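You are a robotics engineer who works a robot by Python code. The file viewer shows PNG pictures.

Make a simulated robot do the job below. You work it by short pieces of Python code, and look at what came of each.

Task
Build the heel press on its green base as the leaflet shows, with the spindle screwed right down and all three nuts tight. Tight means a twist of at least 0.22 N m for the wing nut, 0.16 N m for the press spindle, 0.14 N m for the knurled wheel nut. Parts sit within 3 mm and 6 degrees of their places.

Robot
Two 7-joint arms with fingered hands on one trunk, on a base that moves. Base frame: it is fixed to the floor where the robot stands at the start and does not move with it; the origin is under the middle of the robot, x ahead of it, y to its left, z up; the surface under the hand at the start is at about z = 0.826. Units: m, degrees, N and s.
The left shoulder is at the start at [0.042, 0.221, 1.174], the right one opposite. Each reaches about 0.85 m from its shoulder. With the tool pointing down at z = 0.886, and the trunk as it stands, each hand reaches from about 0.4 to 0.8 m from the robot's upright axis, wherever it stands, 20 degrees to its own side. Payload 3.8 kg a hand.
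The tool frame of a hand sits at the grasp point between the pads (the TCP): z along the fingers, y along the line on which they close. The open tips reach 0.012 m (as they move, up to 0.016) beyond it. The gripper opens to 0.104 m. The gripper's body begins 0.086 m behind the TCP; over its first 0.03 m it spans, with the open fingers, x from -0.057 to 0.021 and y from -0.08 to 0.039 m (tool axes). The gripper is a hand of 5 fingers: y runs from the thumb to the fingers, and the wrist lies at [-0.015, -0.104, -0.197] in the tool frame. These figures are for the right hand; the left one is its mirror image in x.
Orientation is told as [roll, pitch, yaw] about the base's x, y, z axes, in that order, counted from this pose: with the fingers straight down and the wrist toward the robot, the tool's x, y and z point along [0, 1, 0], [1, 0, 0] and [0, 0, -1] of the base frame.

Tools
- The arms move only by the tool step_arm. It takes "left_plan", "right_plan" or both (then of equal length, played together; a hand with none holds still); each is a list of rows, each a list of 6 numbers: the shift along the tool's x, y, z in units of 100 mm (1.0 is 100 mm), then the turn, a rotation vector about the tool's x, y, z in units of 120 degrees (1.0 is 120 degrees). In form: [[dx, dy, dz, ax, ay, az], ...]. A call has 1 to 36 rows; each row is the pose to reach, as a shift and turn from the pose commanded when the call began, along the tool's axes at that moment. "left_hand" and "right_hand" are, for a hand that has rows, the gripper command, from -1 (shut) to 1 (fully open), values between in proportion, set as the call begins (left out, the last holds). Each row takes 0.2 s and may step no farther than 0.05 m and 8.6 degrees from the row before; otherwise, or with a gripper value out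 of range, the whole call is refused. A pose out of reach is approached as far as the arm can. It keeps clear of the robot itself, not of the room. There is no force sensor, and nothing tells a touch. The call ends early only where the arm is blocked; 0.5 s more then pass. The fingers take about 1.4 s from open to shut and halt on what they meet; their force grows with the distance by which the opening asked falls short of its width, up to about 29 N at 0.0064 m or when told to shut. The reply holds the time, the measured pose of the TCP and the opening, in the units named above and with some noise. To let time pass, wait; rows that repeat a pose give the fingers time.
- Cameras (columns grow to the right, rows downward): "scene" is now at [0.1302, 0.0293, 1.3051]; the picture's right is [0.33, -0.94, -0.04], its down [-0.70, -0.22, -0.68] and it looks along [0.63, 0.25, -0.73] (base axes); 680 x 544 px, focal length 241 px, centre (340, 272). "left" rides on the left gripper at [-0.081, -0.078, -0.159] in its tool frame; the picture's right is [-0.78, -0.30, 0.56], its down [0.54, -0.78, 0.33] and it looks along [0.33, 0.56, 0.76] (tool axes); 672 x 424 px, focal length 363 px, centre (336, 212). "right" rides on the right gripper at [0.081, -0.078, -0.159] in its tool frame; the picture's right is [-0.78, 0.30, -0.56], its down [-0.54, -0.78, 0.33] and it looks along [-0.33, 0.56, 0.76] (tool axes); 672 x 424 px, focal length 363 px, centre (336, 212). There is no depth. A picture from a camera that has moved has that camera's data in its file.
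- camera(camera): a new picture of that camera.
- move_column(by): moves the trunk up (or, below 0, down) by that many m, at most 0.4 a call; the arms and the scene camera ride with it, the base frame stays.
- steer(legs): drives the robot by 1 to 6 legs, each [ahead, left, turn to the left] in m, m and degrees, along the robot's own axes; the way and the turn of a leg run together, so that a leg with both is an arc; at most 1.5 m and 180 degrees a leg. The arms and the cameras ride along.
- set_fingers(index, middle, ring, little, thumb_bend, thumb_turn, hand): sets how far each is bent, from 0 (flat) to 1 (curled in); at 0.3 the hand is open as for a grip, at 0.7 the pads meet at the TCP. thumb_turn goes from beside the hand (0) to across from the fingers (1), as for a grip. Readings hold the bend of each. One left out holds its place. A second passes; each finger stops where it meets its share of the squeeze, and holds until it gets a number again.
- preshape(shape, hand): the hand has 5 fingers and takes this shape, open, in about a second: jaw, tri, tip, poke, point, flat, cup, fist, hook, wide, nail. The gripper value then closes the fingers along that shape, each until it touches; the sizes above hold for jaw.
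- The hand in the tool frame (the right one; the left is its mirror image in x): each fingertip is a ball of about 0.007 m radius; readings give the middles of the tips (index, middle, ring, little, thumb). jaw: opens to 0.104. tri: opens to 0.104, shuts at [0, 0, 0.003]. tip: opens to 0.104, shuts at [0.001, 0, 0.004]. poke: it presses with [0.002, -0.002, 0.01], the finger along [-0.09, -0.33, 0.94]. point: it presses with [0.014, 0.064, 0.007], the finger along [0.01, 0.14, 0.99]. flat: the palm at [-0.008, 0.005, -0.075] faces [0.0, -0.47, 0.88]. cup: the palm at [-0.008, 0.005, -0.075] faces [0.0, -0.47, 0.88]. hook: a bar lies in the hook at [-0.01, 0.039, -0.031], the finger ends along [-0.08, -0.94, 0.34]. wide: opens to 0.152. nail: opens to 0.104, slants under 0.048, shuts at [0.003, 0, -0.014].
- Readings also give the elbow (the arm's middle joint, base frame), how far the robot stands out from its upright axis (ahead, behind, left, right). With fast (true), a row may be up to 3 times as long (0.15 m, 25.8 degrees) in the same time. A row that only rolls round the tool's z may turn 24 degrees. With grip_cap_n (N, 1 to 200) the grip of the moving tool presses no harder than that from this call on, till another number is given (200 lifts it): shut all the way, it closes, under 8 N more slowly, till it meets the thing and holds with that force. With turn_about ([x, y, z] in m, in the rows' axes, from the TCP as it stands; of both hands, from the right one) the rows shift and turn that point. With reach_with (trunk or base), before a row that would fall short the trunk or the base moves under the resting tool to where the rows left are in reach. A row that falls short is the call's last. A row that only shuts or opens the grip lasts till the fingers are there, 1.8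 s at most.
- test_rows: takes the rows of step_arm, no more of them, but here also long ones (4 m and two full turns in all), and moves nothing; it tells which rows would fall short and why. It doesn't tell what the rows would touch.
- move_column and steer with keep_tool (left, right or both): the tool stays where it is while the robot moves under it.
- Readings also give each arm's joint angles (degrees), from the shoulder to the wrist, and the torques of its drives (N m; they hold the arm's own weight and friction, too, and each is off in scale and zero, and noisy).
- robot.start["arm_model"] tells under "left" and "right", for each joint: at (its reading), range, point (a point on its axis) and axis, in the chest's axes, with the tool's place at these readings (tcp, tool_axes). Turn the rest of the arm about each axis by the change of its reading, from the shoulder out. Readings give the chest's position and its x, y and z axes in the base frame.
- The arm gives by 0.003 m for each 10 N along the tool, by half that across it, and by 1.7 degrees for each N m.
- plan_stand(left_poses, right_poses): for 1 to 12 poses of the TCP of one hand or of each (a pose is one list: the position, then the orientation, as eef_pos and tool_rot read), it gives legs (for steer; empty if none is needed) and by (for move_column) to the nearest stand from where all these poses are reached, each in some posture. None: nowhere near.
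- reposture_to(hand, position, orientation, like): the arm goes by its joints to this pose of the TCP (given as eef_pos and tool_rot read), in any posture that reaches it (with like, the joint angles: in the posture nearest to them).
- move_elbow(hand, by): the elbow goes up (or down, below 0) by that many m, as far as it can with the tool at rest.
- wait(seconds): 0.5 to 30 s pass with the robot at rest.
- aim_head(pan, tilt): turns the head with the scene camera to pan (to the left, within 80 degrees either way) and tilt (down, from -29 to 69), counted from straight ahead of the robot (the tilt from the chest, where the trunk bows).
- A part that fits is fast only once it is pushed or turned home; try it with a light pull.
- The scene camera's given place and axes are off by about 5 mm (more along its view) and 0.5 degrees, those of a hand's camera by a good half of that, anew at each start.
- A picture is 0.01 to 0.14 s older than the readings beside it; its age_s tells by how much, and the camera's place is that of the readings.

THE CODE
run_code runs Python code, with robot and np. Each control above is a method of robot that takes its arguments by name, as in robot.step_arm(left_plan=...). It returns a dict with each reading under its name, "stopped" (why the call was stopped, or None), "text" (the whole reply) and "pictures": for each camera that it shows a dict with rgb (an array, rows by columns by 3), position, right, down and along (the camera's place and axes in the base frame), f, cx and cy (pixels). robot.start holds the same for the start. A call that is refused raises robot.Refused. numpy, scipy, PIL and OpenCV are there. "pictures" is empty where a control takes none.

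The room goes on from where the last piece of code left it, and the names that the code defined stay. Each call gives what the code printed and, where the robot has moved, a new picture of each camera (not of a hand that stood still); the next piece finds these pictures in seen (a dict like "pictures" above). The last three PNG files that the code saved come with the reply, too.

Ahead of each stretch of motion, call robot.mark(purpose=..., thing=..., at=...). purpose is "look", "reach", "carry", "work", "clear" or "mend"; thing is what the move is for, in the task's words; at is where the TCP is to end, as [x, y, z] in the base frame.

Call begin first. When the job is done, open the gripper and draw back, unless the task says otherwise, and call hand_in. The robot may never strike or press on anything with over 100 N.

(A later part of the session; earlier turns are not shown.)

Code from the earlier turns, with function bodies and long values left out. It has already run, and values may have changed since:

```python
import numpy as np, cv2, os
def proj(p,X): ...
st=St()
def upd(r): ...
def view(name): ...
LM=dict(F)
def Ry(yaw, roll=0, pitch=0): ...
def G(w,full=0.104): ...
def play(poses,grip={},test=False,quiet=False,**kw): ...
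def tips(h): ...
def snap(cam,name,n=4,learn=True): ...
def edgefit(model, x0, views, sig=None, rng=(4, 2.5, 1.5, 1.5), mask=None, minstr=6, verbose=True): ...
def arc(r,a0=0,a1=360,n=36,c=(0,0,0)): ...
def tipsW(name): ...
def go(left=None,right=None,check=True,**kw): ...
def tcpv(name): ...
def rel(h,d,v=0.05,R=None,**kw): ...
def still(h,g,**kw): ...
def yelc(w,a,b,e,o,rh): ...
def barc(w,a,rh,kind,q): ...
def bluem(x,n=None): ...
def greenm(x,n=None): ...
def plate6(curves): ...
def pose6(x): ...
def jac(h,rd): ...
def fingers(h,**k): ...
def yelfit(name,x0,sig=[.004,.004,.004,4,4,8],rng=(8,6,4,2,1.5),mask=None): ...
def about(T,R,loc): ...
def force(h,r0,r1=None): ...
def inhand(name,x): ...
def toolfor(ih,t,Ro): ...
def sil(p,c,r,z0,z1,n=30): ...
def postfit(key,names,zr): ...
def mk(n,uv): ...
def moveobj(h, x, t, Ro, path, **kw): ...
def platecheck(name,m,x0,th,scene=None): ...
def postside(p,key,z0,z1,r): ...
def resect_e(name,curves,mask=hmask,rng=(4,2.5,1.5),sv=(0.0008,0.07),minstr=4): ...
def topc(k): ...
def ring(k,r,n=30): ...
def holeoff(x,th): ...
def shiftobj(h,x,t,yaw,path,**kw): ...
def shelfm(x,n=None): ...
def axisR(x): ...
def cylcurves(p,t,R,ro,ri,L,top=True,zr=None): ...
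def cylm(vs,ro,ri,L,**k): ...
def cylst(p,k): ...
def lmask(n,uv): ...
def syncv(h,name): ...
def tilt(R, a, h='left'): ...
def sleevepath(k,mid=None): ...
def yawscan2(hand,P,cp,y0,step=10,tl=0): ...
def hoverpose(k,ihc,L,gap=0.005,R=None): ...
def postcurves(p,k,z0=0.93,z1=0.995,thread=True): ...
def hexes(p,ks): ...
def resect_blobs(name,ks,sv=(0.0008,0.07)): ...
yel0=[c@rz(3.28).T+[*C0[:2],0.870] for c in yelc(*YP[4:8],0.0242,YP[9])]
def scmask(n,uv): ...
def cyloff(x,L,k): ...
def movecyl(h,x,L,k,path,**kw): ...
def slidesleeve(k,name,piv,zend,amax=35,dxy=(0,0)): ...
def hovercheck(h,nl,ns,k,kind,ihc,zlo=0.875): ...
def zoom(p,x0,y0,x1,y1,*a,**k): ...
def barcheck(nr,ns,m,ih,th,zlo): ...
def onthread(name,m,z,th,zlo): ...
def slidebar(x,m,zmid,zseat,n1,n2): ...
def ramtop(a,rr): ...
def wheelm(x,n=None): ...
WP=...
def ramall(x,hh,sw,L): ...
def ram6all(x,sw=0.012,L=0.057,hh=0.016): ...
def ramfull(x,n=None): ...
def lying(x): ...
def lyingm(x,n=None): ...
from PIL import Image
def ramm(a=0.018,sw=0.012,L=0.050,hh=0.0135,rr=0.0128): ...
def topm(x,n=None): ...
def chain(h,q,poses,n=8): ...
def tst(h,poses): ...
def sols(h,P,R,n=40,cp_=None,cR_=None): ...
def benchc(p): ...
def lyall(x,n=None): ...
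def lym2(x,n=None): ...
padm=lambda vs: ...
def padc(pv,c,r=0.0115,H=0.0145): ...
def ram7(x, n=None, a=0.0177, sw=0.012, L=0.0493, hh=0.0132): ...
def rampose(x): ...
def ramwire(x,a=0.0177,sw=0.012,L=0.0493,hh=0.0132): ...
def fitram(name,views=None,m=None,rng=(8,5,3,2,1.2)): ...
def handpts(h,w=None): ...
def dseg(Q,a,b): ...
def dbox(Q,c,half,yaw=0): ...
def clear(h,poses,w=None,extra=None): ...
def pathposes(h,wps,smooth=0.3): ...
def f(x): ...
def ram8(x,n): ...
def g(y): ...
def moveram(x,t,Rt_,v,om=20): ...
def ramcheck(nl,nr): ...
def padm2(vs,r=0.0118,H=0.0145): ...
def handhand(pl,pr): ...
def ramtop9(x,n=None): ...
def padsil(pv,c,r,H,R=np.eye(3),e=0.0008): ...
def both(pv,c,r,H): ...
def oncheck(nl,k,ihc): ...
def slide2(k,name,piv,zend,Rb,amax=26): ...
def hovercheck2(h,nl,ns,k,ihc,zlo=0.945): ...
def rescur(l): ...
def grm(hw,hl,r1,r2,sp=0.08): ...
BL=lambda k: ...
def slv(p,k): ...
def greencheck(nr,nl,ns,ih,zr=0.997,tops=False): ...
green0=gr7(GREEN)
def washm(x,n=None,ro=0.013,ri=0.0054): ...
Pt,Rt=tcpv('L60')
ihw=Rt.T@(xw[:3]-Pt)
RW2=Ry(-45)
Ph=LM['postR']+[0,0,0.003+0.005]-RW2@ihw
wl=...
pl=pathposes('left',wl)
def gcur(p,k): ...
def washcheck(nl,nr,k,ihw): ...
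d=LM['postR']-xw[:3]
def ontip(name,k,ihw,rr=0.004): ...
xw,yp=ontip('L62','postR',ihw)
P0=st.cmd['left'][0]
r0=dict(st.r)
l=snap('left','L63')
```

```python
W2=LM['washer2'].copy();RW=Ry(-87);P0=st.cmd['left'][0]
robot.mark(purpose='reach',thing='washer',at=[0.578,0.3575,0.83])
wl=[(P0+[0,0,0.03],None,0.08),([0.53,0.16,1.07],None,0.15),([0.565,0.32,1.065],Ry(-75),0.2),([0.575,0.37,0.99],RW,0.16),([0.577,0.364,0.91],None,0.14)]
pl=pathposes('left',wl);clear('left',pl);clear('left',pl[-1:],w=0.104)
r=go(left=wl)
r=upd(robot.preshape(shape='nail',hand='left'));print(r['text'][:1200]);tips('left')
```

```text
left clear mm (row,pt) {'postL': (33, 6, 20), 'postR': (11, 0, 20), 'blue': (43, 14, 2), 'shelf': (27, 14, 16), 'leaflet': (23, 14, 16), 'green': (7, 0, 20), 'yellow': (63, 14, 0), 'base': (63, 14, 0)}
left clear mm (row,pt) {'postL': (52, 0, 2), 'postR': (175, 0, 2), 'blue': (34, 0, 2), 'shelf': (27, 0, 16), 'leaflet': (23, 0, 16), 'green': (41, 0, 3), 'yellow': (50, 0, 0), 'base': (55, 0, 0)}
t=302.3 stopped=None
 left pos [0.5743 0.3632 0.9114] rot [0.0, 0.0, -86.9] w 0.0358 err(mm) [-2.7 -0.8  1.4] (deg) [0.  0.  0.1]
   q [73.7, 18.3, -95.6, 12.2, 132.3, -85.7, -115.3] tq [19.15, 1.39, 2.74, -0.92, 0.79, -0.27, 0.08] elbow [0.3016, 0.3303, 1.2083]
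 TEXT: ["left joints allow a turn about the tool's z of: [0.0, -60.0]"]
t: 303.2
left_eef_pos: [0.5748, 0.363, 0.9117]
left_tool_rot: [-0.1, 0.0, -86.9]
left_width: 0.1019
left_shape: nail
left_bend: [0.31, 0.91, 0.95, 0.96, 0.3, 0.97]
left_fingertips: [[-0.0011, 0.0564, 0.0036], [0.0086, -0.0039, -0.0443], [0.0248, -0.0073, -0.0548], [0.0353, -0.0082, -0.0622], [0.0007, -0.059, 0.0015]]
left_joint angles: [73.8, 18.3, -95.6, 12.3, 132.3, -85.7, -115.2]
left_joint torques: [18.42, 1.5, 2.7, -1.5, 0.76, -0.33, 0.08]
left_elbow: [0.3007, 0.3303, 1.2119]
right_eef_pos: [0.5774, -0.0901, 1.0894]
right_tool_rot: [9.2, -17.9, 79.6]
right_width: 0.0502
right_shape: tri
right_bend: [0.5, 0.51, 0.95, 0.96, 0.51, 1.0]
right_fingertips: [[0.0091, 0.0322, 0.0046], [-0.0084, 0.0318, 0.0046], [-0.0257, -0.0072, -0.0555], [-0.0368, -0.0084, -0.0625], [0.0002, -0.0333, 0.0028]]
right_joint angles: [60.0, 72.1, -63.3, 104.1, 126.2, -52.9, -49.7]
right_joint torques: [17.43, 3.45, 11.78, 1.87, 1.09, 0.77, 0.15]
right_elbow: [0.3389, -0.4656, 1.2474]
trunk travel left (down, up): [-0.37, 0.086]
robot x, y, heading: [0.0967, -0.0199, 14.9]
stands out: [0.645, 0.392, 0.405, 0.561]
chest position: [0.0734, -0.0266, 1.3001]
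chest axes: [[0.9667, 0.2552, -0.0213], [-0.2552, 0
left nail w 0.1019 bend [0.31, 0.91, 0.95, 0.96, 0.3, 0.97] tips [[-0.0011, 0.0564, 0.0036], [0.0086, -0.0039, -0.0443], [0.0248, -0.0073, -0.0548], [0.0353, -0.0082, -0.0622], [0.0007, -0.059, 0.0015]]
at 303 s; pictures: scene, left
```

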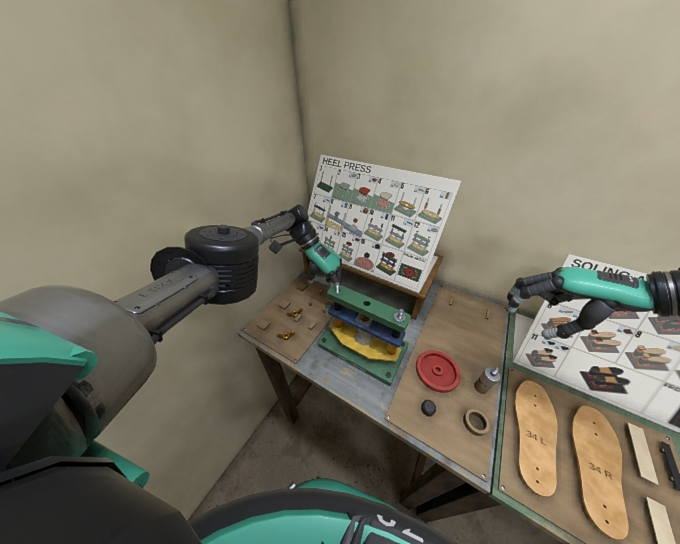

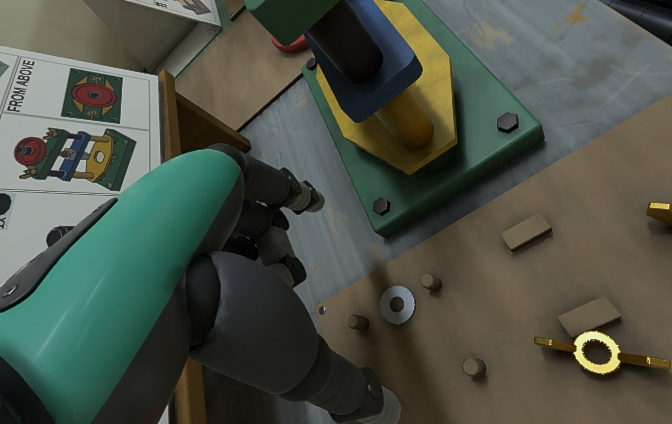

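```python
RW=Ry(-50)
wl=[([0.577,0.36,0.885],Ry(-55),0.06),([0.578,0.3575,0.855],RW,0.05)]
clear('left',pathposes('left',wl)+[(np.array([0.578,0.3575,0.825]),RW)],w=0.05)
r=go(left=wl,gl=G(0.036));tips('left')
l=snap('left','L64')
xw=edgefit(washm,W2+[0,0,0.0005],{'L64':l},sig=[.003,.003,.0015],rng=(6,4,2,1.2),mask=lmask)
print(np.round((tipsW('L64')[[0,1,4]]-xw)*1000,1),np.round(tcpv('L64')[0]-st.cmd['left'][0],4))
zoom(l,270,205,440,375,6,'a.png',gamma=0.6,marks=washm(xw)+list(tipsW('L64')[[0,4]]))
```

```text
left clear mm (row,pt) {'postL': (62, 0, 3), 'postR': (196, 0, 3), 'blue': (41, 0, 2), 'shelf': (17, 8, 18), 'leaflet': (5, 7, 18), 'green': (44, 0, 4), 'yellow': (58, 1, 0), 'base': (25, 9, 1)}
t=305.5 stopped=None
 left pos [0.5762 0.3572 0.8554] rot [0.0, 0.1, -50.3] w 0.0353 err(mm) [-1.8 -0.3  0.4] (deg) [ 0.1  0.1 -0.3]
   q [70.5, 39.4, -100.3, 51.9, 133.3, -44.9, -77.4] tq [16.69, 2.6, 5.88, -0.01, 0.58, 0.23, 0.1] elbow [0.2338, 0.4136, 1.209]
 TEXT: ["left joints allow a turn about the tool's z of: [20.0, -30.0]"]
left nail w 0.0353 bend [0.67, 0.93, 0.95, 0.96, 0.46, 1.0] tips [[-0.0024, 0.0254, -0.0139], [0.0084, -0.004, -0.0468], [0.0248, -0.0073, -0.0548], [0.0363, -0.0078, -0.0616], [-0.0023, -0.0263, -0.0152]]
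fit [0.579  0.3595 0.8282] n {'L64': 66} med 0.17
[[ 12.6 -22.9  41.4]
 [  2.2   6.6  74.3]
 [-20.2  17.   42.7]] [-0.0007  0.0002  0.0007]
at 306 s; pictures: scene, left, a.png
```

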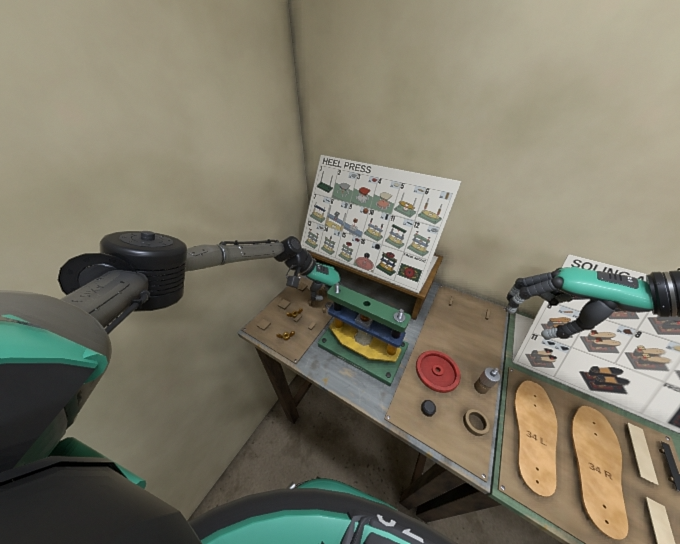

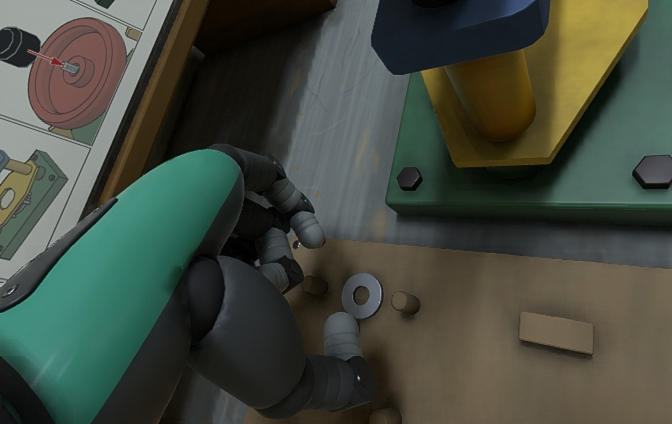

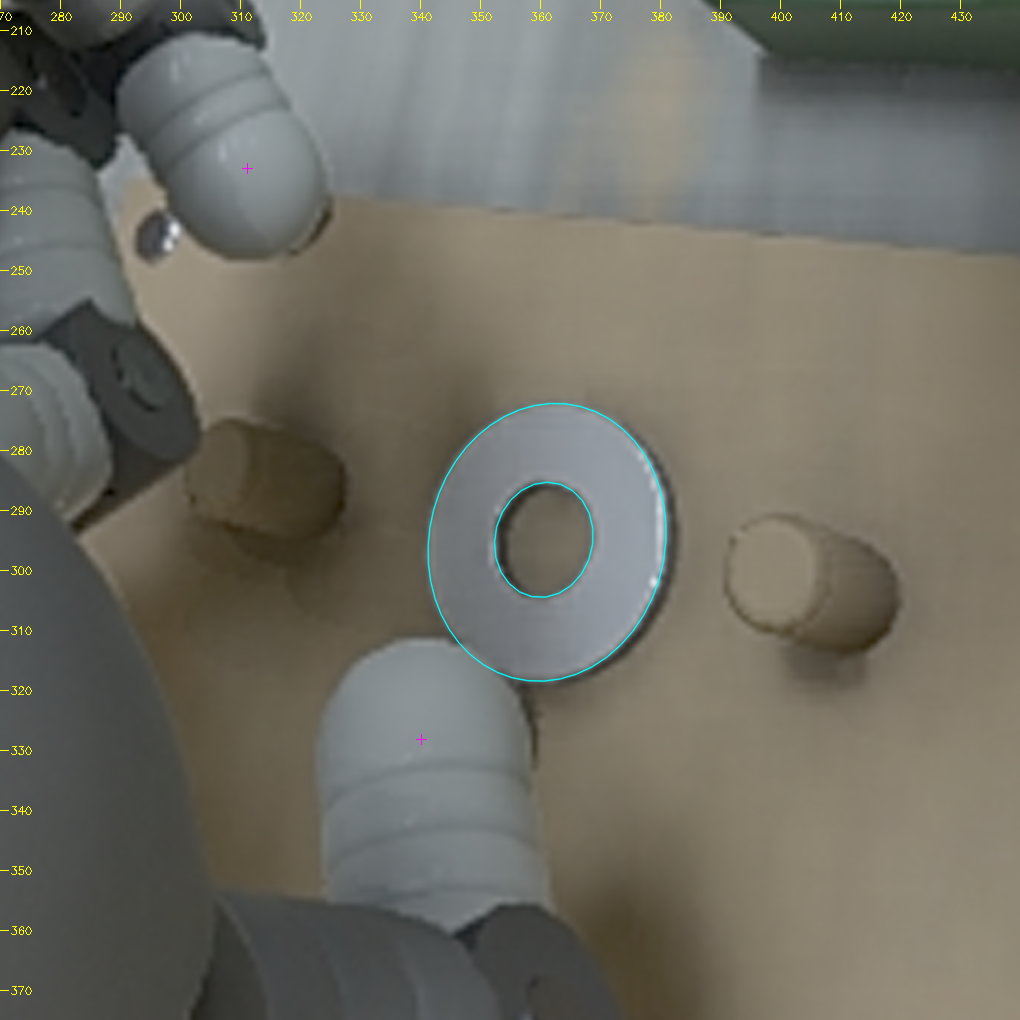

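```python
P0=st.cmd['left'][0];T=tipsW('L64')[[0,4]];d=xw-T.mean(0);print(d)
r=go(left=[(P0+[d[0],d[1],-0.015],None,0.04),(P0+[d[0],d[1],-0.031],None,0.03)]);r0=dict(st.r);tips('left')
l=snap('left','L65')
xw=edgefit(washm,xw,{'L65':l},sig=[.003,.003,.001],rng=(6,4,2,1.2),mask=lambda n,uv:(np.linalg.norm(uv-[341,335],axis=1)>26)&(np.linalg.norm(uv-[311,233],axis=1)>18))
print(np.round((tipsW('L65')[[0,4]]-xw)*1000,1),np.round(tcpv('L65')[0]-st.cmd['left'][0],4))
zoom(l,270,205,440,375,6,'a.png',gamma=0.6,marks=washm(xw)+list(tipsW('L65')[[0,4]]))
```

```text
[ 0.00381035  0.00293417 -0.04206033]
t=307.4 stopped=None
 left pos [0.5804 0.3616 0.825 ] rot [-0.1, 0.1, -49.7] w 0.0353 err(mm) [-1.4  1.2  1. ] (deg) [0.  0.1 0.3]
   q [65.7, 34.2, -97.0, 42.0, 134.8, -46.3, -82.8] tq [15.83, 2.31, 5.89, -1.17, 0.7, 0.02, 0.02] elbow [0.2436, 0.3902, 1.1833]
 TEXT: ["left joints allow a turn about the tool's z of: [10.0, -30.0]"]
left nail w 0.0353 bend [0.67, 0.93, 0.95, 0.96, 0.46, 1.0] tips [[-0.0024, 0.0254, -0.0139], [0.0084, -0.004, -0.0468], [0.0248, -0.0073, -0.0548], [0.0363, -0.0078, -0.0616], [-0.0023, -0.0263, -0.0152]]
fit [0.5786 0.3589 0.8278] n {'L65': 71} med 0.19
[[ 16.3 -19.8  10. ]
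 [-17.   19.7  11.3]] [-0.0015 -0.0004 -0.0001]
at 307 s; pictures: scene, left, a.png
```

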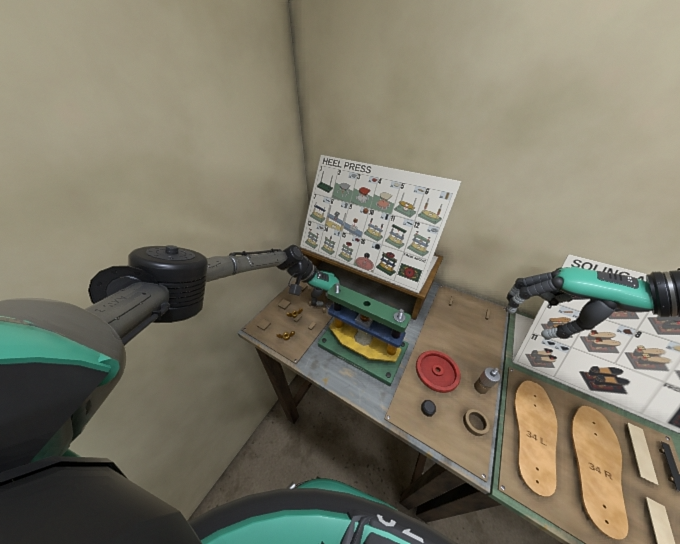

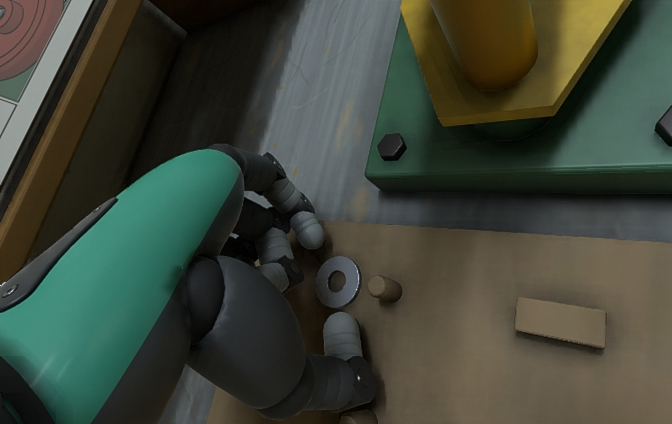

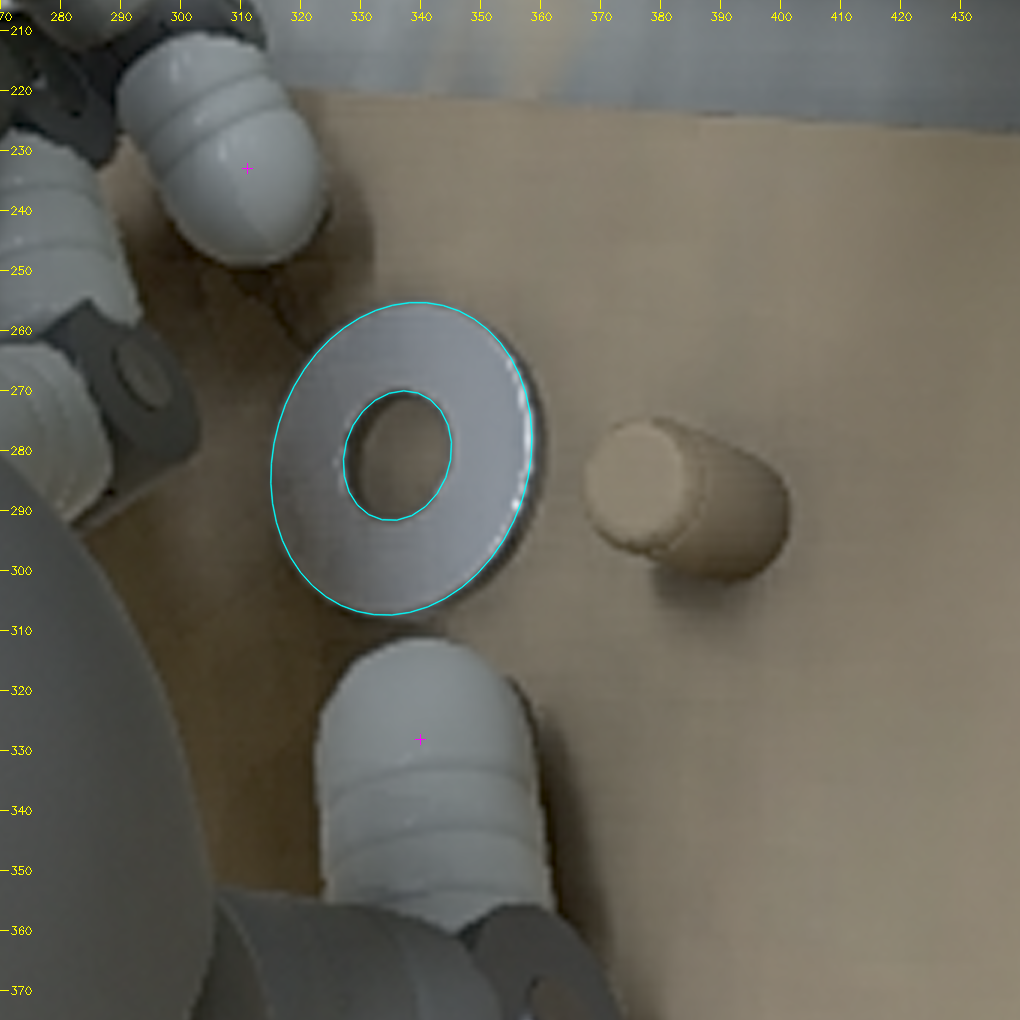

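```python
r=rel('left',[0.0003,0,-0.0052],0.012);print(force('left',r0));tips('left')
l=snap('left','L66')
xw=edgefit(washm,xw,{'L66':l},sig=[.003,.003,.001],rng=(6,4,2,1.2),mask=lambda n,uv:(np.linalg.norm(uv-[341,335],axis=1)>26)&(np.linalg.norm(uv-[311,233],axis=1)>18))
print(np.round((tipsW('L66')[[0,4]]-xw)*1000,1),np.round(tcpv('L66')[0]-st.cmd['left'][0],4))
zoom(l,270,205,440,375,6,'a.png',gamma=0.6,marks=washm(xw)+list(tipsW('L66')[[0,4]]))
```

```text
t=308.4 stopped=None
 left pos [0.5813 0.3603 0.8198] rot [-0.2, 0.1, -49.7] w 0.0356 err(mm) [-0.8 -0.1  1. ] (deg) [-0.1  0.2  0.3]
   q [65.0, 33.0, -96.3, 39.9, 135.1, -46.8, -83.8] tq [16.01, 2.19, 5.79, -0.97, 0.69, -0.06, 0.05] elbow [0.2469, 0.3875, 1.1808]
 TEXT: ["left joints allow a turn about the tool's z of: [10.0, -30.0]"]
[ 0.4  0.2 -0.4]
left nail w 0.0356 bend [0.67, 0.93, 0.95, 0.96, 0.46, 1.0] tips [[-0.0024, 0.0254, -0.0139], [0.0084, -0.004, -0.0468], [0.0248, -0.0073, -0.0548], [0.0363, -0.0078, -0.0616], [-0.0023, -0.0263, -0.0152]]
fit [0.5787 0.3589 0.8283] n {'L66': 70} med 0.18
[[ 17.1 -19.8   4.8]
 [-16.2  19.8   6.2]] [-0.0009 -0.0004  0.0005]
at 308 s; pictures: scene, left, a.png
```

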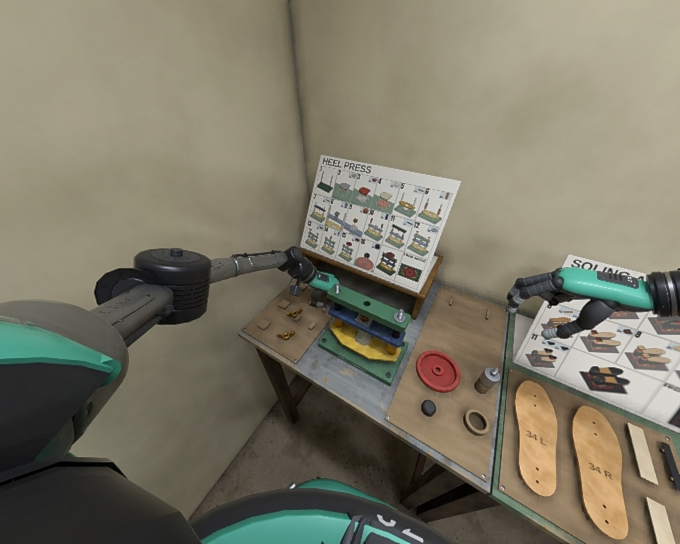

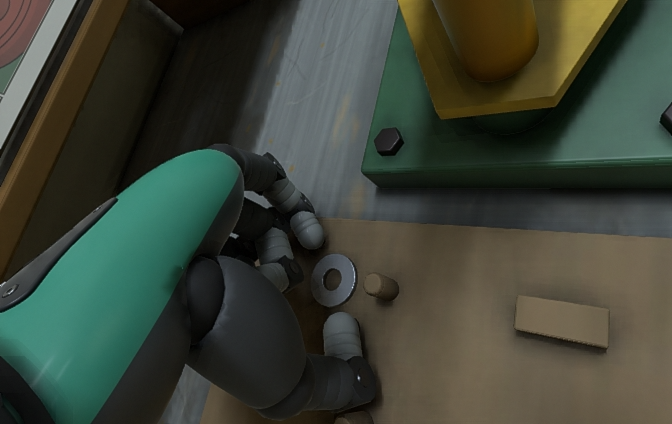

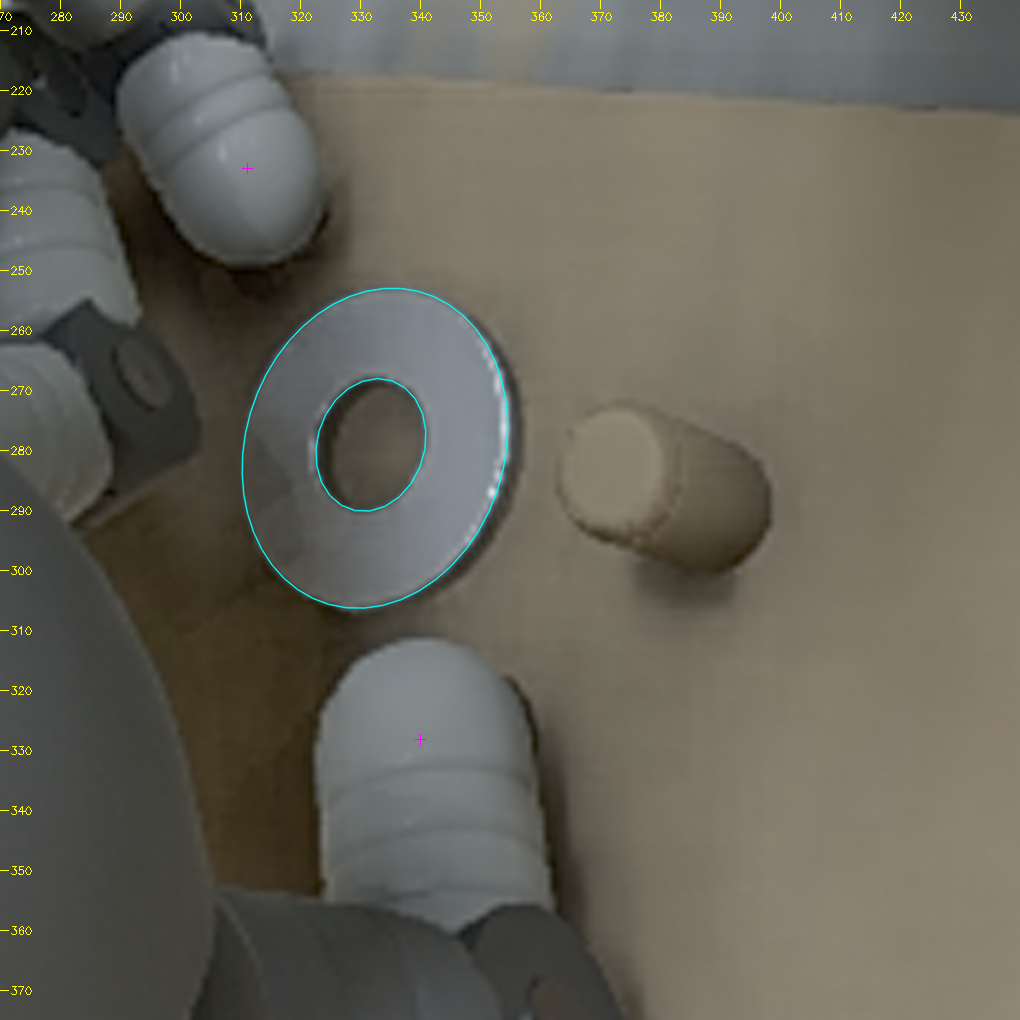

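```python
r=rel('left',[0,0,-0.0022],0.012);F=force('left',r0);print(F);tips('left')
if F[2]<1.5:
    r=rel('left',[0,0,-0.0012],0.012);F=force('left',r0);print(F);tips('left')
r=still('left',-1,grip_cap_n=5);tips('left');print(force('left',r0))
l=snap('left','L67')
nm=lambda name:(lambda n,uv:(np.linalg.norm(uv-proj(view(name),tipsW(name)[4]),axis=1)>22)&(np.linalg.norm(uv-proj(view(name),tipsW(name)[0]),axis=1)>17))
xw=edgefit(washm,[*xw[:3],0,0],{'L67':l},sig=[.003,.003,.002,10,10],rng=(6,4,2,1.2),mask=nm('L67'))
print(np.round((tipsW('L67')[[0,4]]-xw[:3])*1000,1))
zoom(l,270,205,440,375,6,'a.png',gamma=0.6,marks=washm(xw)+list(tipsW('L67')[[0,4]]))
```

```text
t=309.1 stopped=None
 left pos [0.5815 0.3611 0.8189] rot [-0.1, 0.0, -49.7] w 0.0358 err(mm) [-0.6  0.7  2.3] (deg) [-0.1  0.1  0.3]
   q [64.7, 32.6, -96.0, 39.2, 135.2, -47.0, -84.3] tq [14.51, 2.01, 5.33, -1.07, 0.48, 0.07, -0.03] elbow [0.2474, 0.3866, 1.178]
 TEXT: ["left joints allow a turn about the tool's z of: [10.0, -30.0]"]
[-0.5  0.2  2.9]
left nail w 0.0358 bend [0.68, 0.93, 0.95, 0.96, 0.46, 1.0] tips [[-0.0024, 0.0254, -0.0139], [0.0084, -0.004, -0.0468], [0.0248, -0.0073, -0.0548], [0.0363, -0.0078, -0.0616], [-0.0023, -0.0263, -0.0152]]
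t=309.8 stopped=None
 left pos [0.5815 0.3599 0.8192] rot [-0.1, 0.0, -49.7] w 0.0263 err(mm) [-0.6 -0.5  2.6] (deg) [-0.1  0.1  0.3]
   q [64.7, 32.6, -96.0, 39.2, 135.2, -47.0, -84.3] tq [14.17, 2.8, 4.58, -0.63, 0.18, 0.04, 0.03] elbow [0.2485, 0.3859, 1.1794]
 TEXT: ["left joints allow a turn about the tool's z of: [10.0, -30.0]"]
left nail w 0.0263 bend [0.72, 0.93, 0.95, 0.96, 0.5, 1.0] tips [[-0.0017, 0.0178, -0.014], [0.0084, -0.004, -0.0468], [0.0248, -0.0073, -0.0548], [0.0363, -0.0078, -0.0616], [-0.0023, -0.0206, -0.0152]]
[ 0.4 -0.3  3.5]
fit [ 0.5788  0.3603  0.8287  0.5098 -0.8141] n {'L67': 55} med 0.15
[[ 13.4 -14.4   4.5]
 [-11.8  14.5   5.7]]
at 310 s; pictures: scene, left, a.png
```

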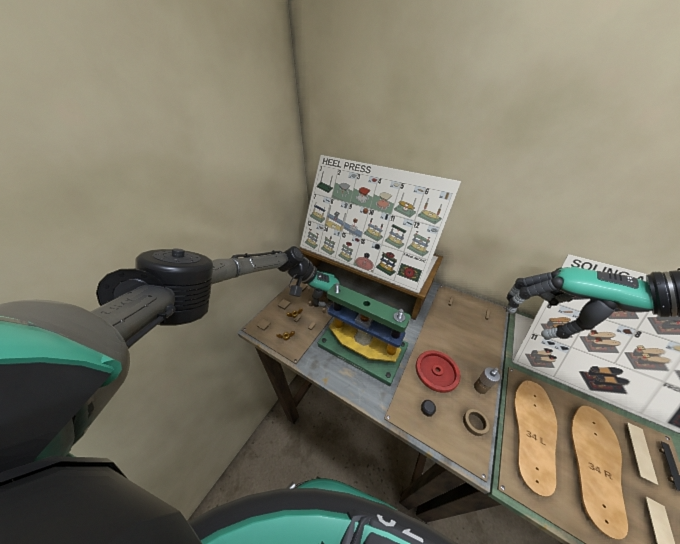

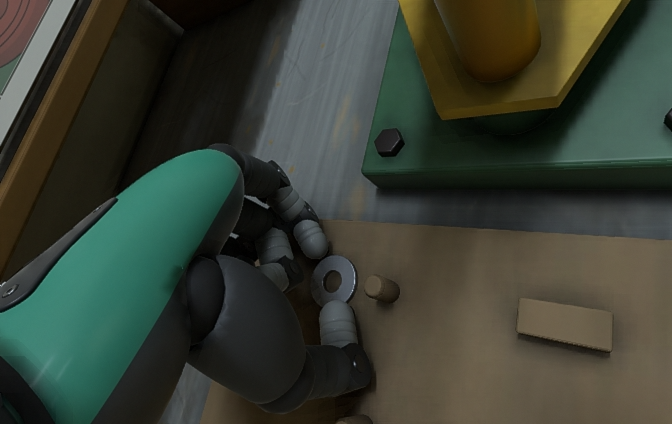

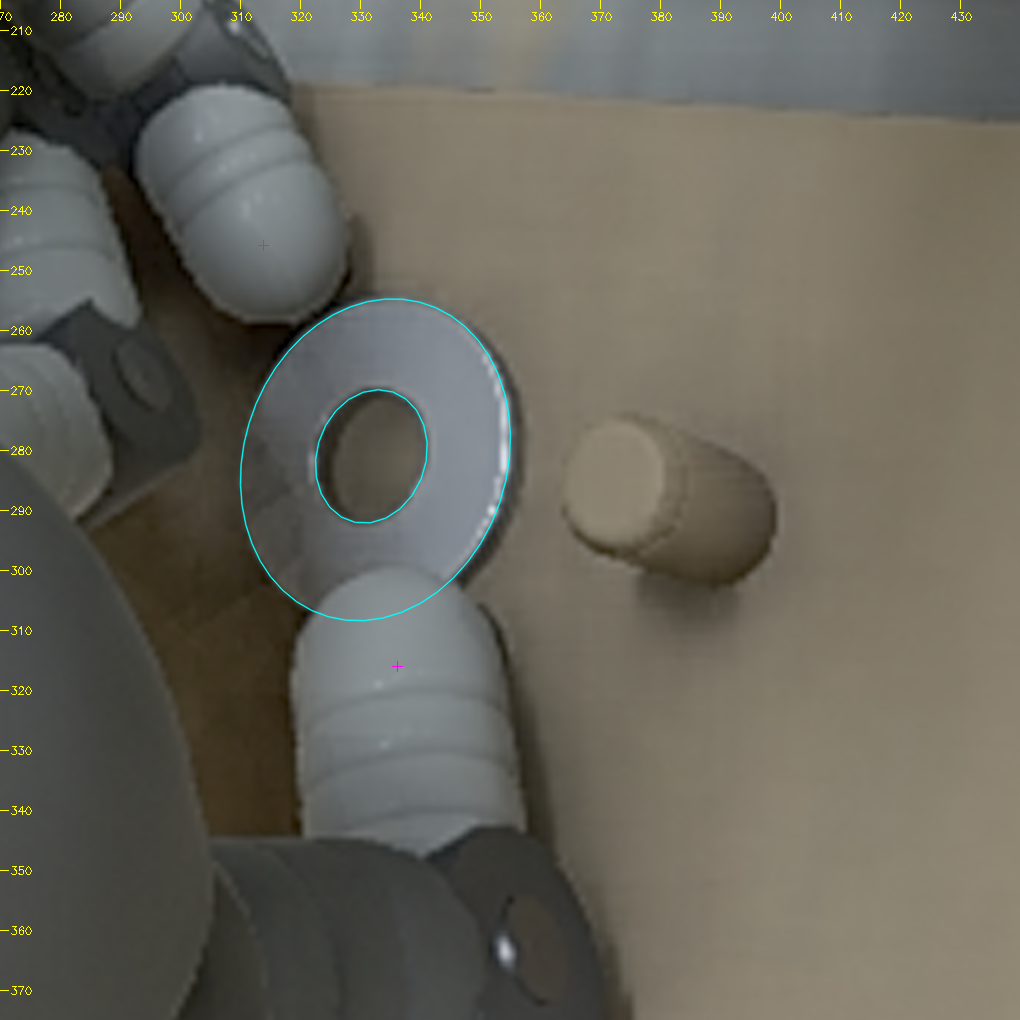

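```python
robot.mark(purpose='carry',thing='washer',at=[0.509,0.273,1.0])
P0,Rc0=st.cmd['left']
r=play({'left':[(P0,Rc0),(P0,Rc0)]+[(P0+[0,0,dz],Rc0) for dz in (0.004,0.012,0.02)]});tips('left')
l=snap('left','L68');Pt,Rt=tcpv('L68');ihw=tcpv('L67')[1].T@(xw[:3]-tcpv('L67')[0])
xw=edgefit(washm,[*(Pt+Rt@ihw),0,0],{'L68':l},sig=[.003,.003,.002,15,15],rng=(6,4,2,1.2),mask=nm('L68'))
print(np.round((tipsW('L68')[[0,4]]-xw[:3])*1000,1))
zoom(l,270,205,440,375,6,'a.png',gamma=0.6,marks=washm(xw)+list(tipsW('L68')[[0,4]]))
```

```text
t=311.3 stopped=None
 left pos [0.5798 0.3601 0.8369] rot [-0.1, 0.1, -49.7] w 0.0177 err(mm) [-2.3 -0.3  0.3] (deg) [0.  0.1 0.3]
   q [67.0, 36.2, -97.0, 45.8, 133.0, -46.0, -80.1] tq [16.39, 2.19, 6.4, -0.54, 0.7, 0.03, -0.01] elbow [0.2402, 0.3994, 1.1935]
 TEXT: ["left joints allow a turn about the tool's z of: [10.0, -30.0]"]
left nail w 0.0177 bend [0.72, 0.99, 1.0, 1.0, 0.5, 1.0] tips [[-0.0033, 0.0157, -0.0129], [0.0096, -0.0044, -0.0558], [0.0254, -0.0056, -0.0628], [0.0364, -0.0071, -0.069], [-0.0022, -0.0192, -0.0137]]
fit [ 0.5777  0.3586  0.8453  0.2891 -1.8284] n {'L68': 53} med 0.16
[[ 11.1 -13.    5.6]
 [-10.6  14.4   6.5]]
at 311 s; pictures: scene, left, a.png
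```

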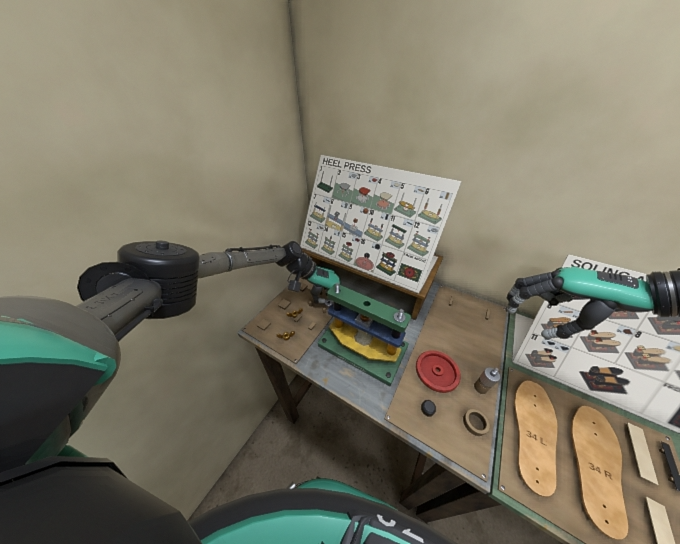

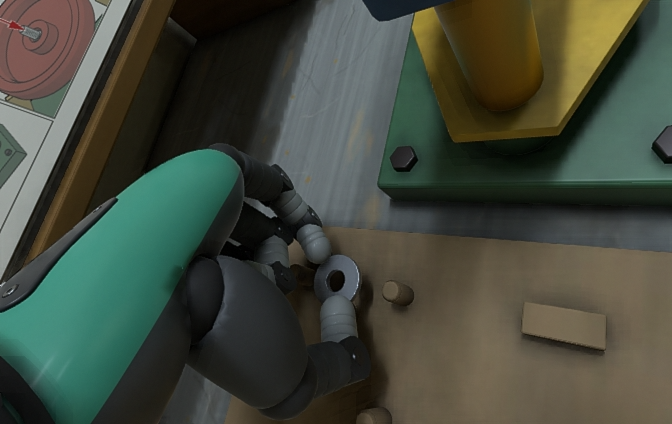

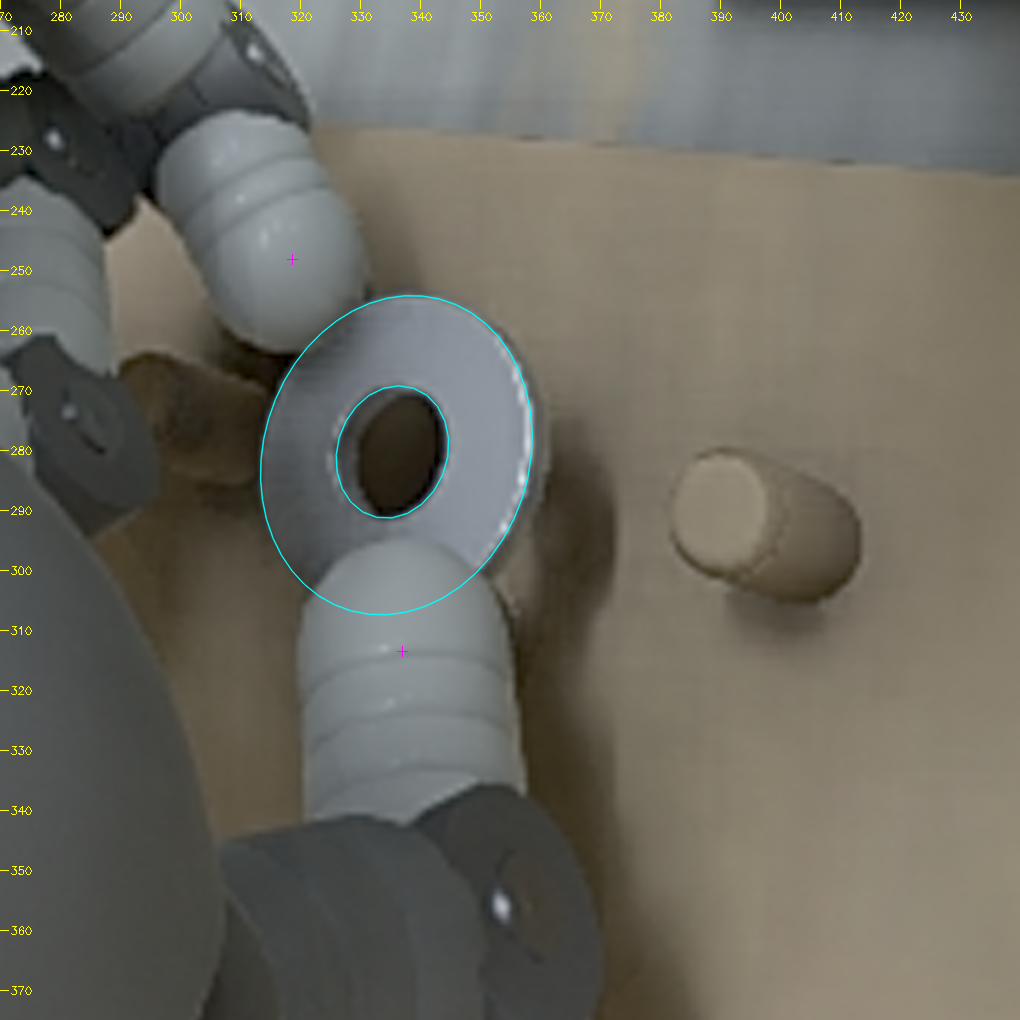

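```python
ihw=Rt.T@(xw[:3]-Pt);print(ihw)
Ph=LM['postL']+[0,0,0.003+0.005]-RW@ihw;P0=st.cmd['left'][0]
wl=[([0.572,0.362,0.90],None,0.08),([0.552,0.352,1.0],None,0.13),([0.535,0.325,1.05],None,0.12),(Ph+[0.004,0.008,0.012],None,0.1),(Ph,None,0.04)]
pl=pathposes('left',wl,0.5);clear('left',pl)
r=go(left=wl,smooth=0.5);tips('left')
def washcheck(nl,nr,k,ihw):
    l=snap('left',nl);p=snap('right',nr);Pt,Rt=tcpv(nl);c=Pt+Rt@ihw
    def occ(n,uv): 
        v=view(n);u=proj(v,c);rr=0.016*v['f']/((c-v['position'])@v['along'])
        return lmask(n,uv)&(np.linalg.norm(uv-u,axis=1)>rr*1.15)&~((uv[:,0]<378)&(uv[:,1]>290))
    l=resect_e(nl,gcur(l,k)+yel0[:8]+[green0[7]],mask=occ,sv=(0.003,0.25),rng=(6,4,2.5,1.5))
    p=resect_e(nr,[green0[i] for i in (0,1,3,6,7)]+yel0[:8]+wheelm(WP),mask=lmask,sv=(0.003,0.4),rng=(5,3,2,1.5))
    Pt,Rt=tcpv(nl);st.Ptrue['left']=Pt
    x=edgefit(washm,[*(Pt+Rt@ihw),0,0],{nl:l},sig=[.003,.003,.001,8,8],rng=(5,3,2,1.2),mask=nm(nl));print('washer-post',np.round((x[:3]-LM[k])*1000,1),Rt.T@(x[:3]-Pt))
    u=proj(p,LM[k]).astype(int)
    a=zoom(l,290,230,420,350,6,gamma=0.6,marks=washm(x)+[topc(k)]+gcur(l,k));b=zoom(p,u[0]-40,u[1]-45,u[0]+40,u[1]+35,9,gamma=0.7,marks=washm(x)+[topc(k)])
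    Image.fromarray(np.hstack([a,b])).save('a.png');return x
xw=washcheck('L69','R49','postL',ihw)
```

```text
[-0.00340169 -0.00139327 -0.0072681 ]
left clear mm (row,pt) {'postL': (2, 14, 0), 'postR': (121, 17, 2), 'blue': (50, 7, 0), 'shelf': (15, 1, 18), 'leaflet': (7, 2, 18), 'green': (12, 17, 20), 'yellow': (63, 3, 0), 'base': (32, 0, 1)}
t=315.4 stopped=None
 left pos [0.5122 0.2757 1.0324] rot [-0.1, 0.1, -49.7] w 0.0182 err(mm) [-0.1  1.2  1.1] (deg) [0.  0.1 0.3]
   q [96.1, 61.1, -107.9, 101.3, 111.0, -44.0, -35.8] tq [13.07, -0.61, 8.96, -0.64, 0.42, 0.67, 0.0] elbow [0.1556, 0.4721, 1.31]
 TEXT: ["left joints allow a turn about the tool's z of: [150.0, -180.0]"]
left nail w 0.0182 bend [0.72, 1.0, 1.0, 1.0, 0.5, 1.0] tips [[-0.0033, 0.0157, -0.0129], [0.0087, -0.003, -0.0573], [0.0248, -0.0044, -0.0641], [0.0372, -0.0058, -0.0698], [-0.0025, -0.0181, -0.0146]]
resect L69 [ 0.45 -0.25  0.11] [ 0.19 -0.25 -0.22]
resect R49 [-0.76 -0.64 -0.11] [0.13 0.16 0.1 ]
fit [ 0.5081  0.2734  1.0391 -0.1356 -1.9626] n {'L69': 45} med 0.19
washer-post [-0.7  0.1  8.5] [-0.00326636 -0.001259   -0.00750194]
at 315 s; pictures: scene, left, a.png
```

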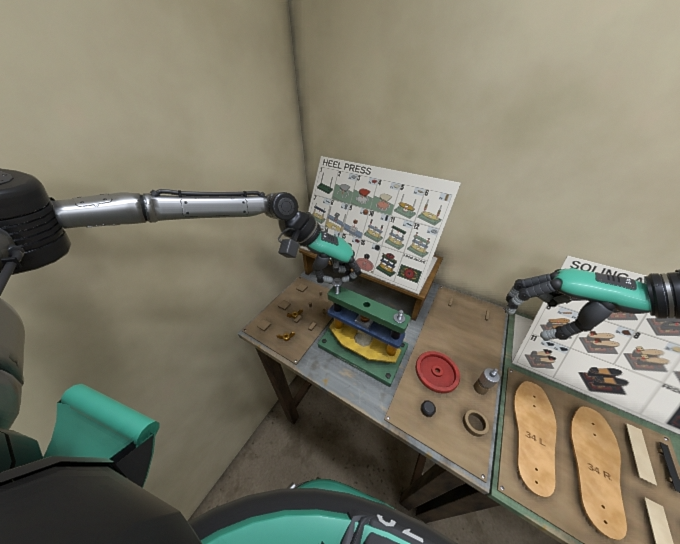

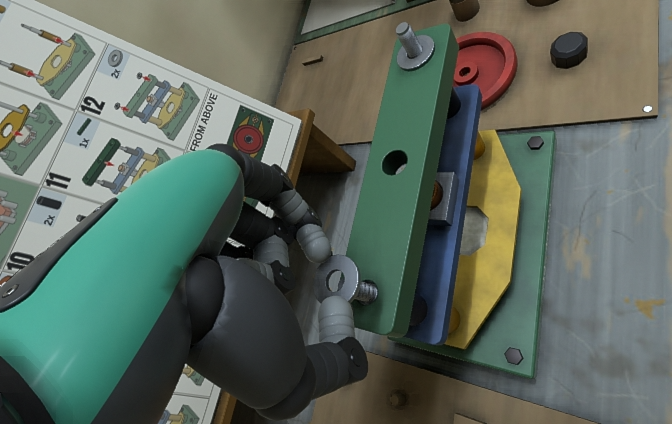

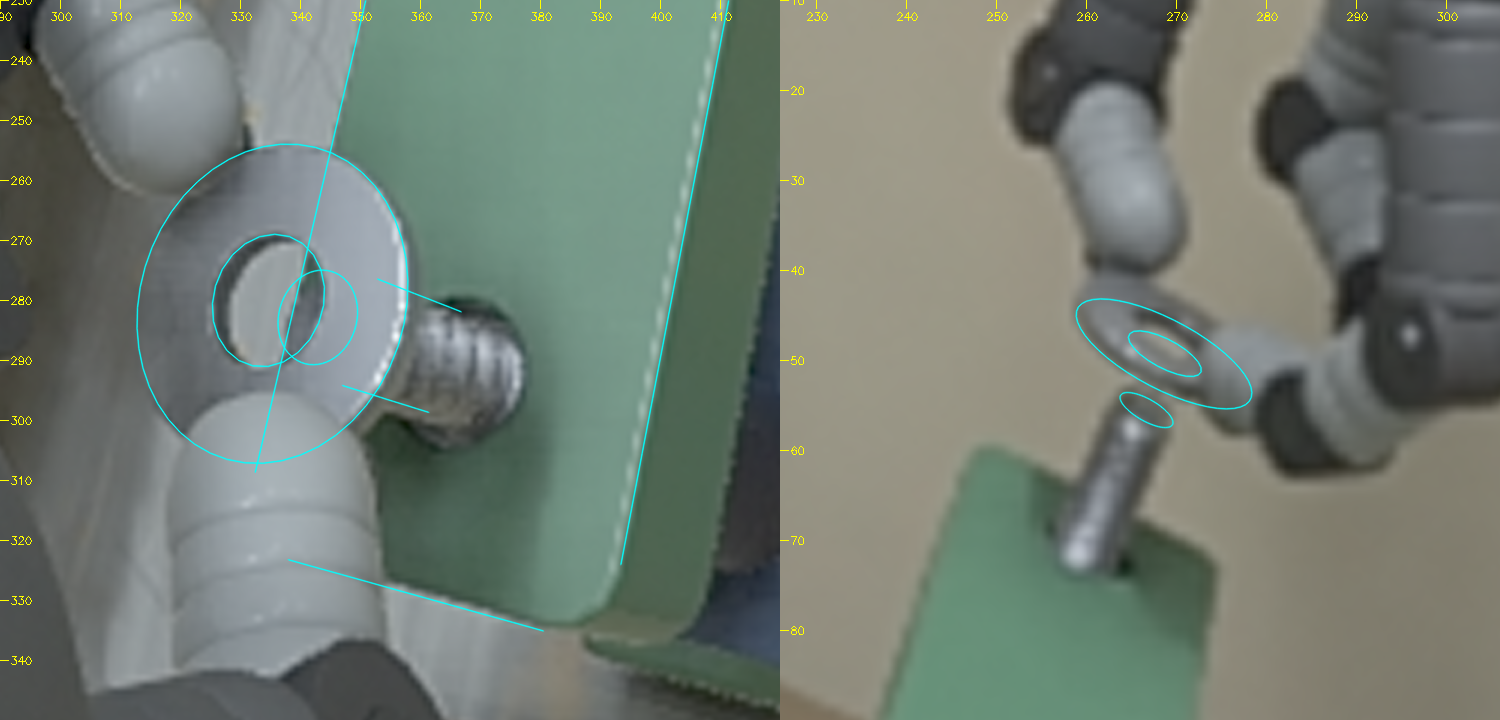

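```python
P0=st.cmd['left'][0];d=LM['postL']-xw[:3];r0=dict(st.r)
r=go(left=[(P0+[d[0],d[1],-0.003],None,0.012),(P0+[d[0],d[1],d[2]-0.002],None,0.015)]);print(force('left',r0))
l=snap('left','L70');Pt,Rt=tcpv('L70')
xw=edgefit(washm,[*(Pt+Rt@ihw),0,0],{'L70':l},sig=[.003,.003,.001,8,8],rng=(5,3,2,1.2),mask=nm('L70'))
y=edgefit(lambda y,n:[arc(0.004,c=y,n=40)],LM['postL'],{'L70':l},sig=[.002,.002,.0007],rng=(4,2,1.2))
print('washer-post',np.round((xw[:3]-y)*1000,1));p=snap('right','R50');u=proj(p,LM['postL']).astype(int)
a=zoom(l,290,230,420,350,6,gamma=0.6,marks=washm(xw)+[arc(0.004,c=y)]);b=zoom(p,u[0]-40,u[1]-45,u[0]+40,u[1]+35,9,gamma=0.7)
Image.fromarray(np.hstack([a,b])).save('a.png')
```

```text
t=316.9 stopped=None
 left pos [0.5127 0.2748 1.0217] rot [-0.1, 0.1, -49.7] w 0.0182 err(mm) [-0.3  0.4  0.9] (deg) [0.  0.1 0.3]
   q [94.8, 60.4, -108.0, 100.6, 110.7, -42.9, -36.3] tq [13.06, -0.78, 8.79, -0.18, 0.56, 0.6, 0.13] elbow [0.1569, 0.474, 1.3069]
 TEXT: ["left joints allow a turn about the tool's z of: [150.0, -180.0]"]
[ 0.9  0.8 -0.5]
fit [ 0.5103  0.274   1.0289  1.8262 -2.7731] n {'L70': 47} med 0.17
fit [0.5085 0.2727 1.0308] n {'L70': 29} med 0.67
washer-post [ 1.8  1.3 -1.9]
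at 317 s; pictures: scene, left, a.png
```

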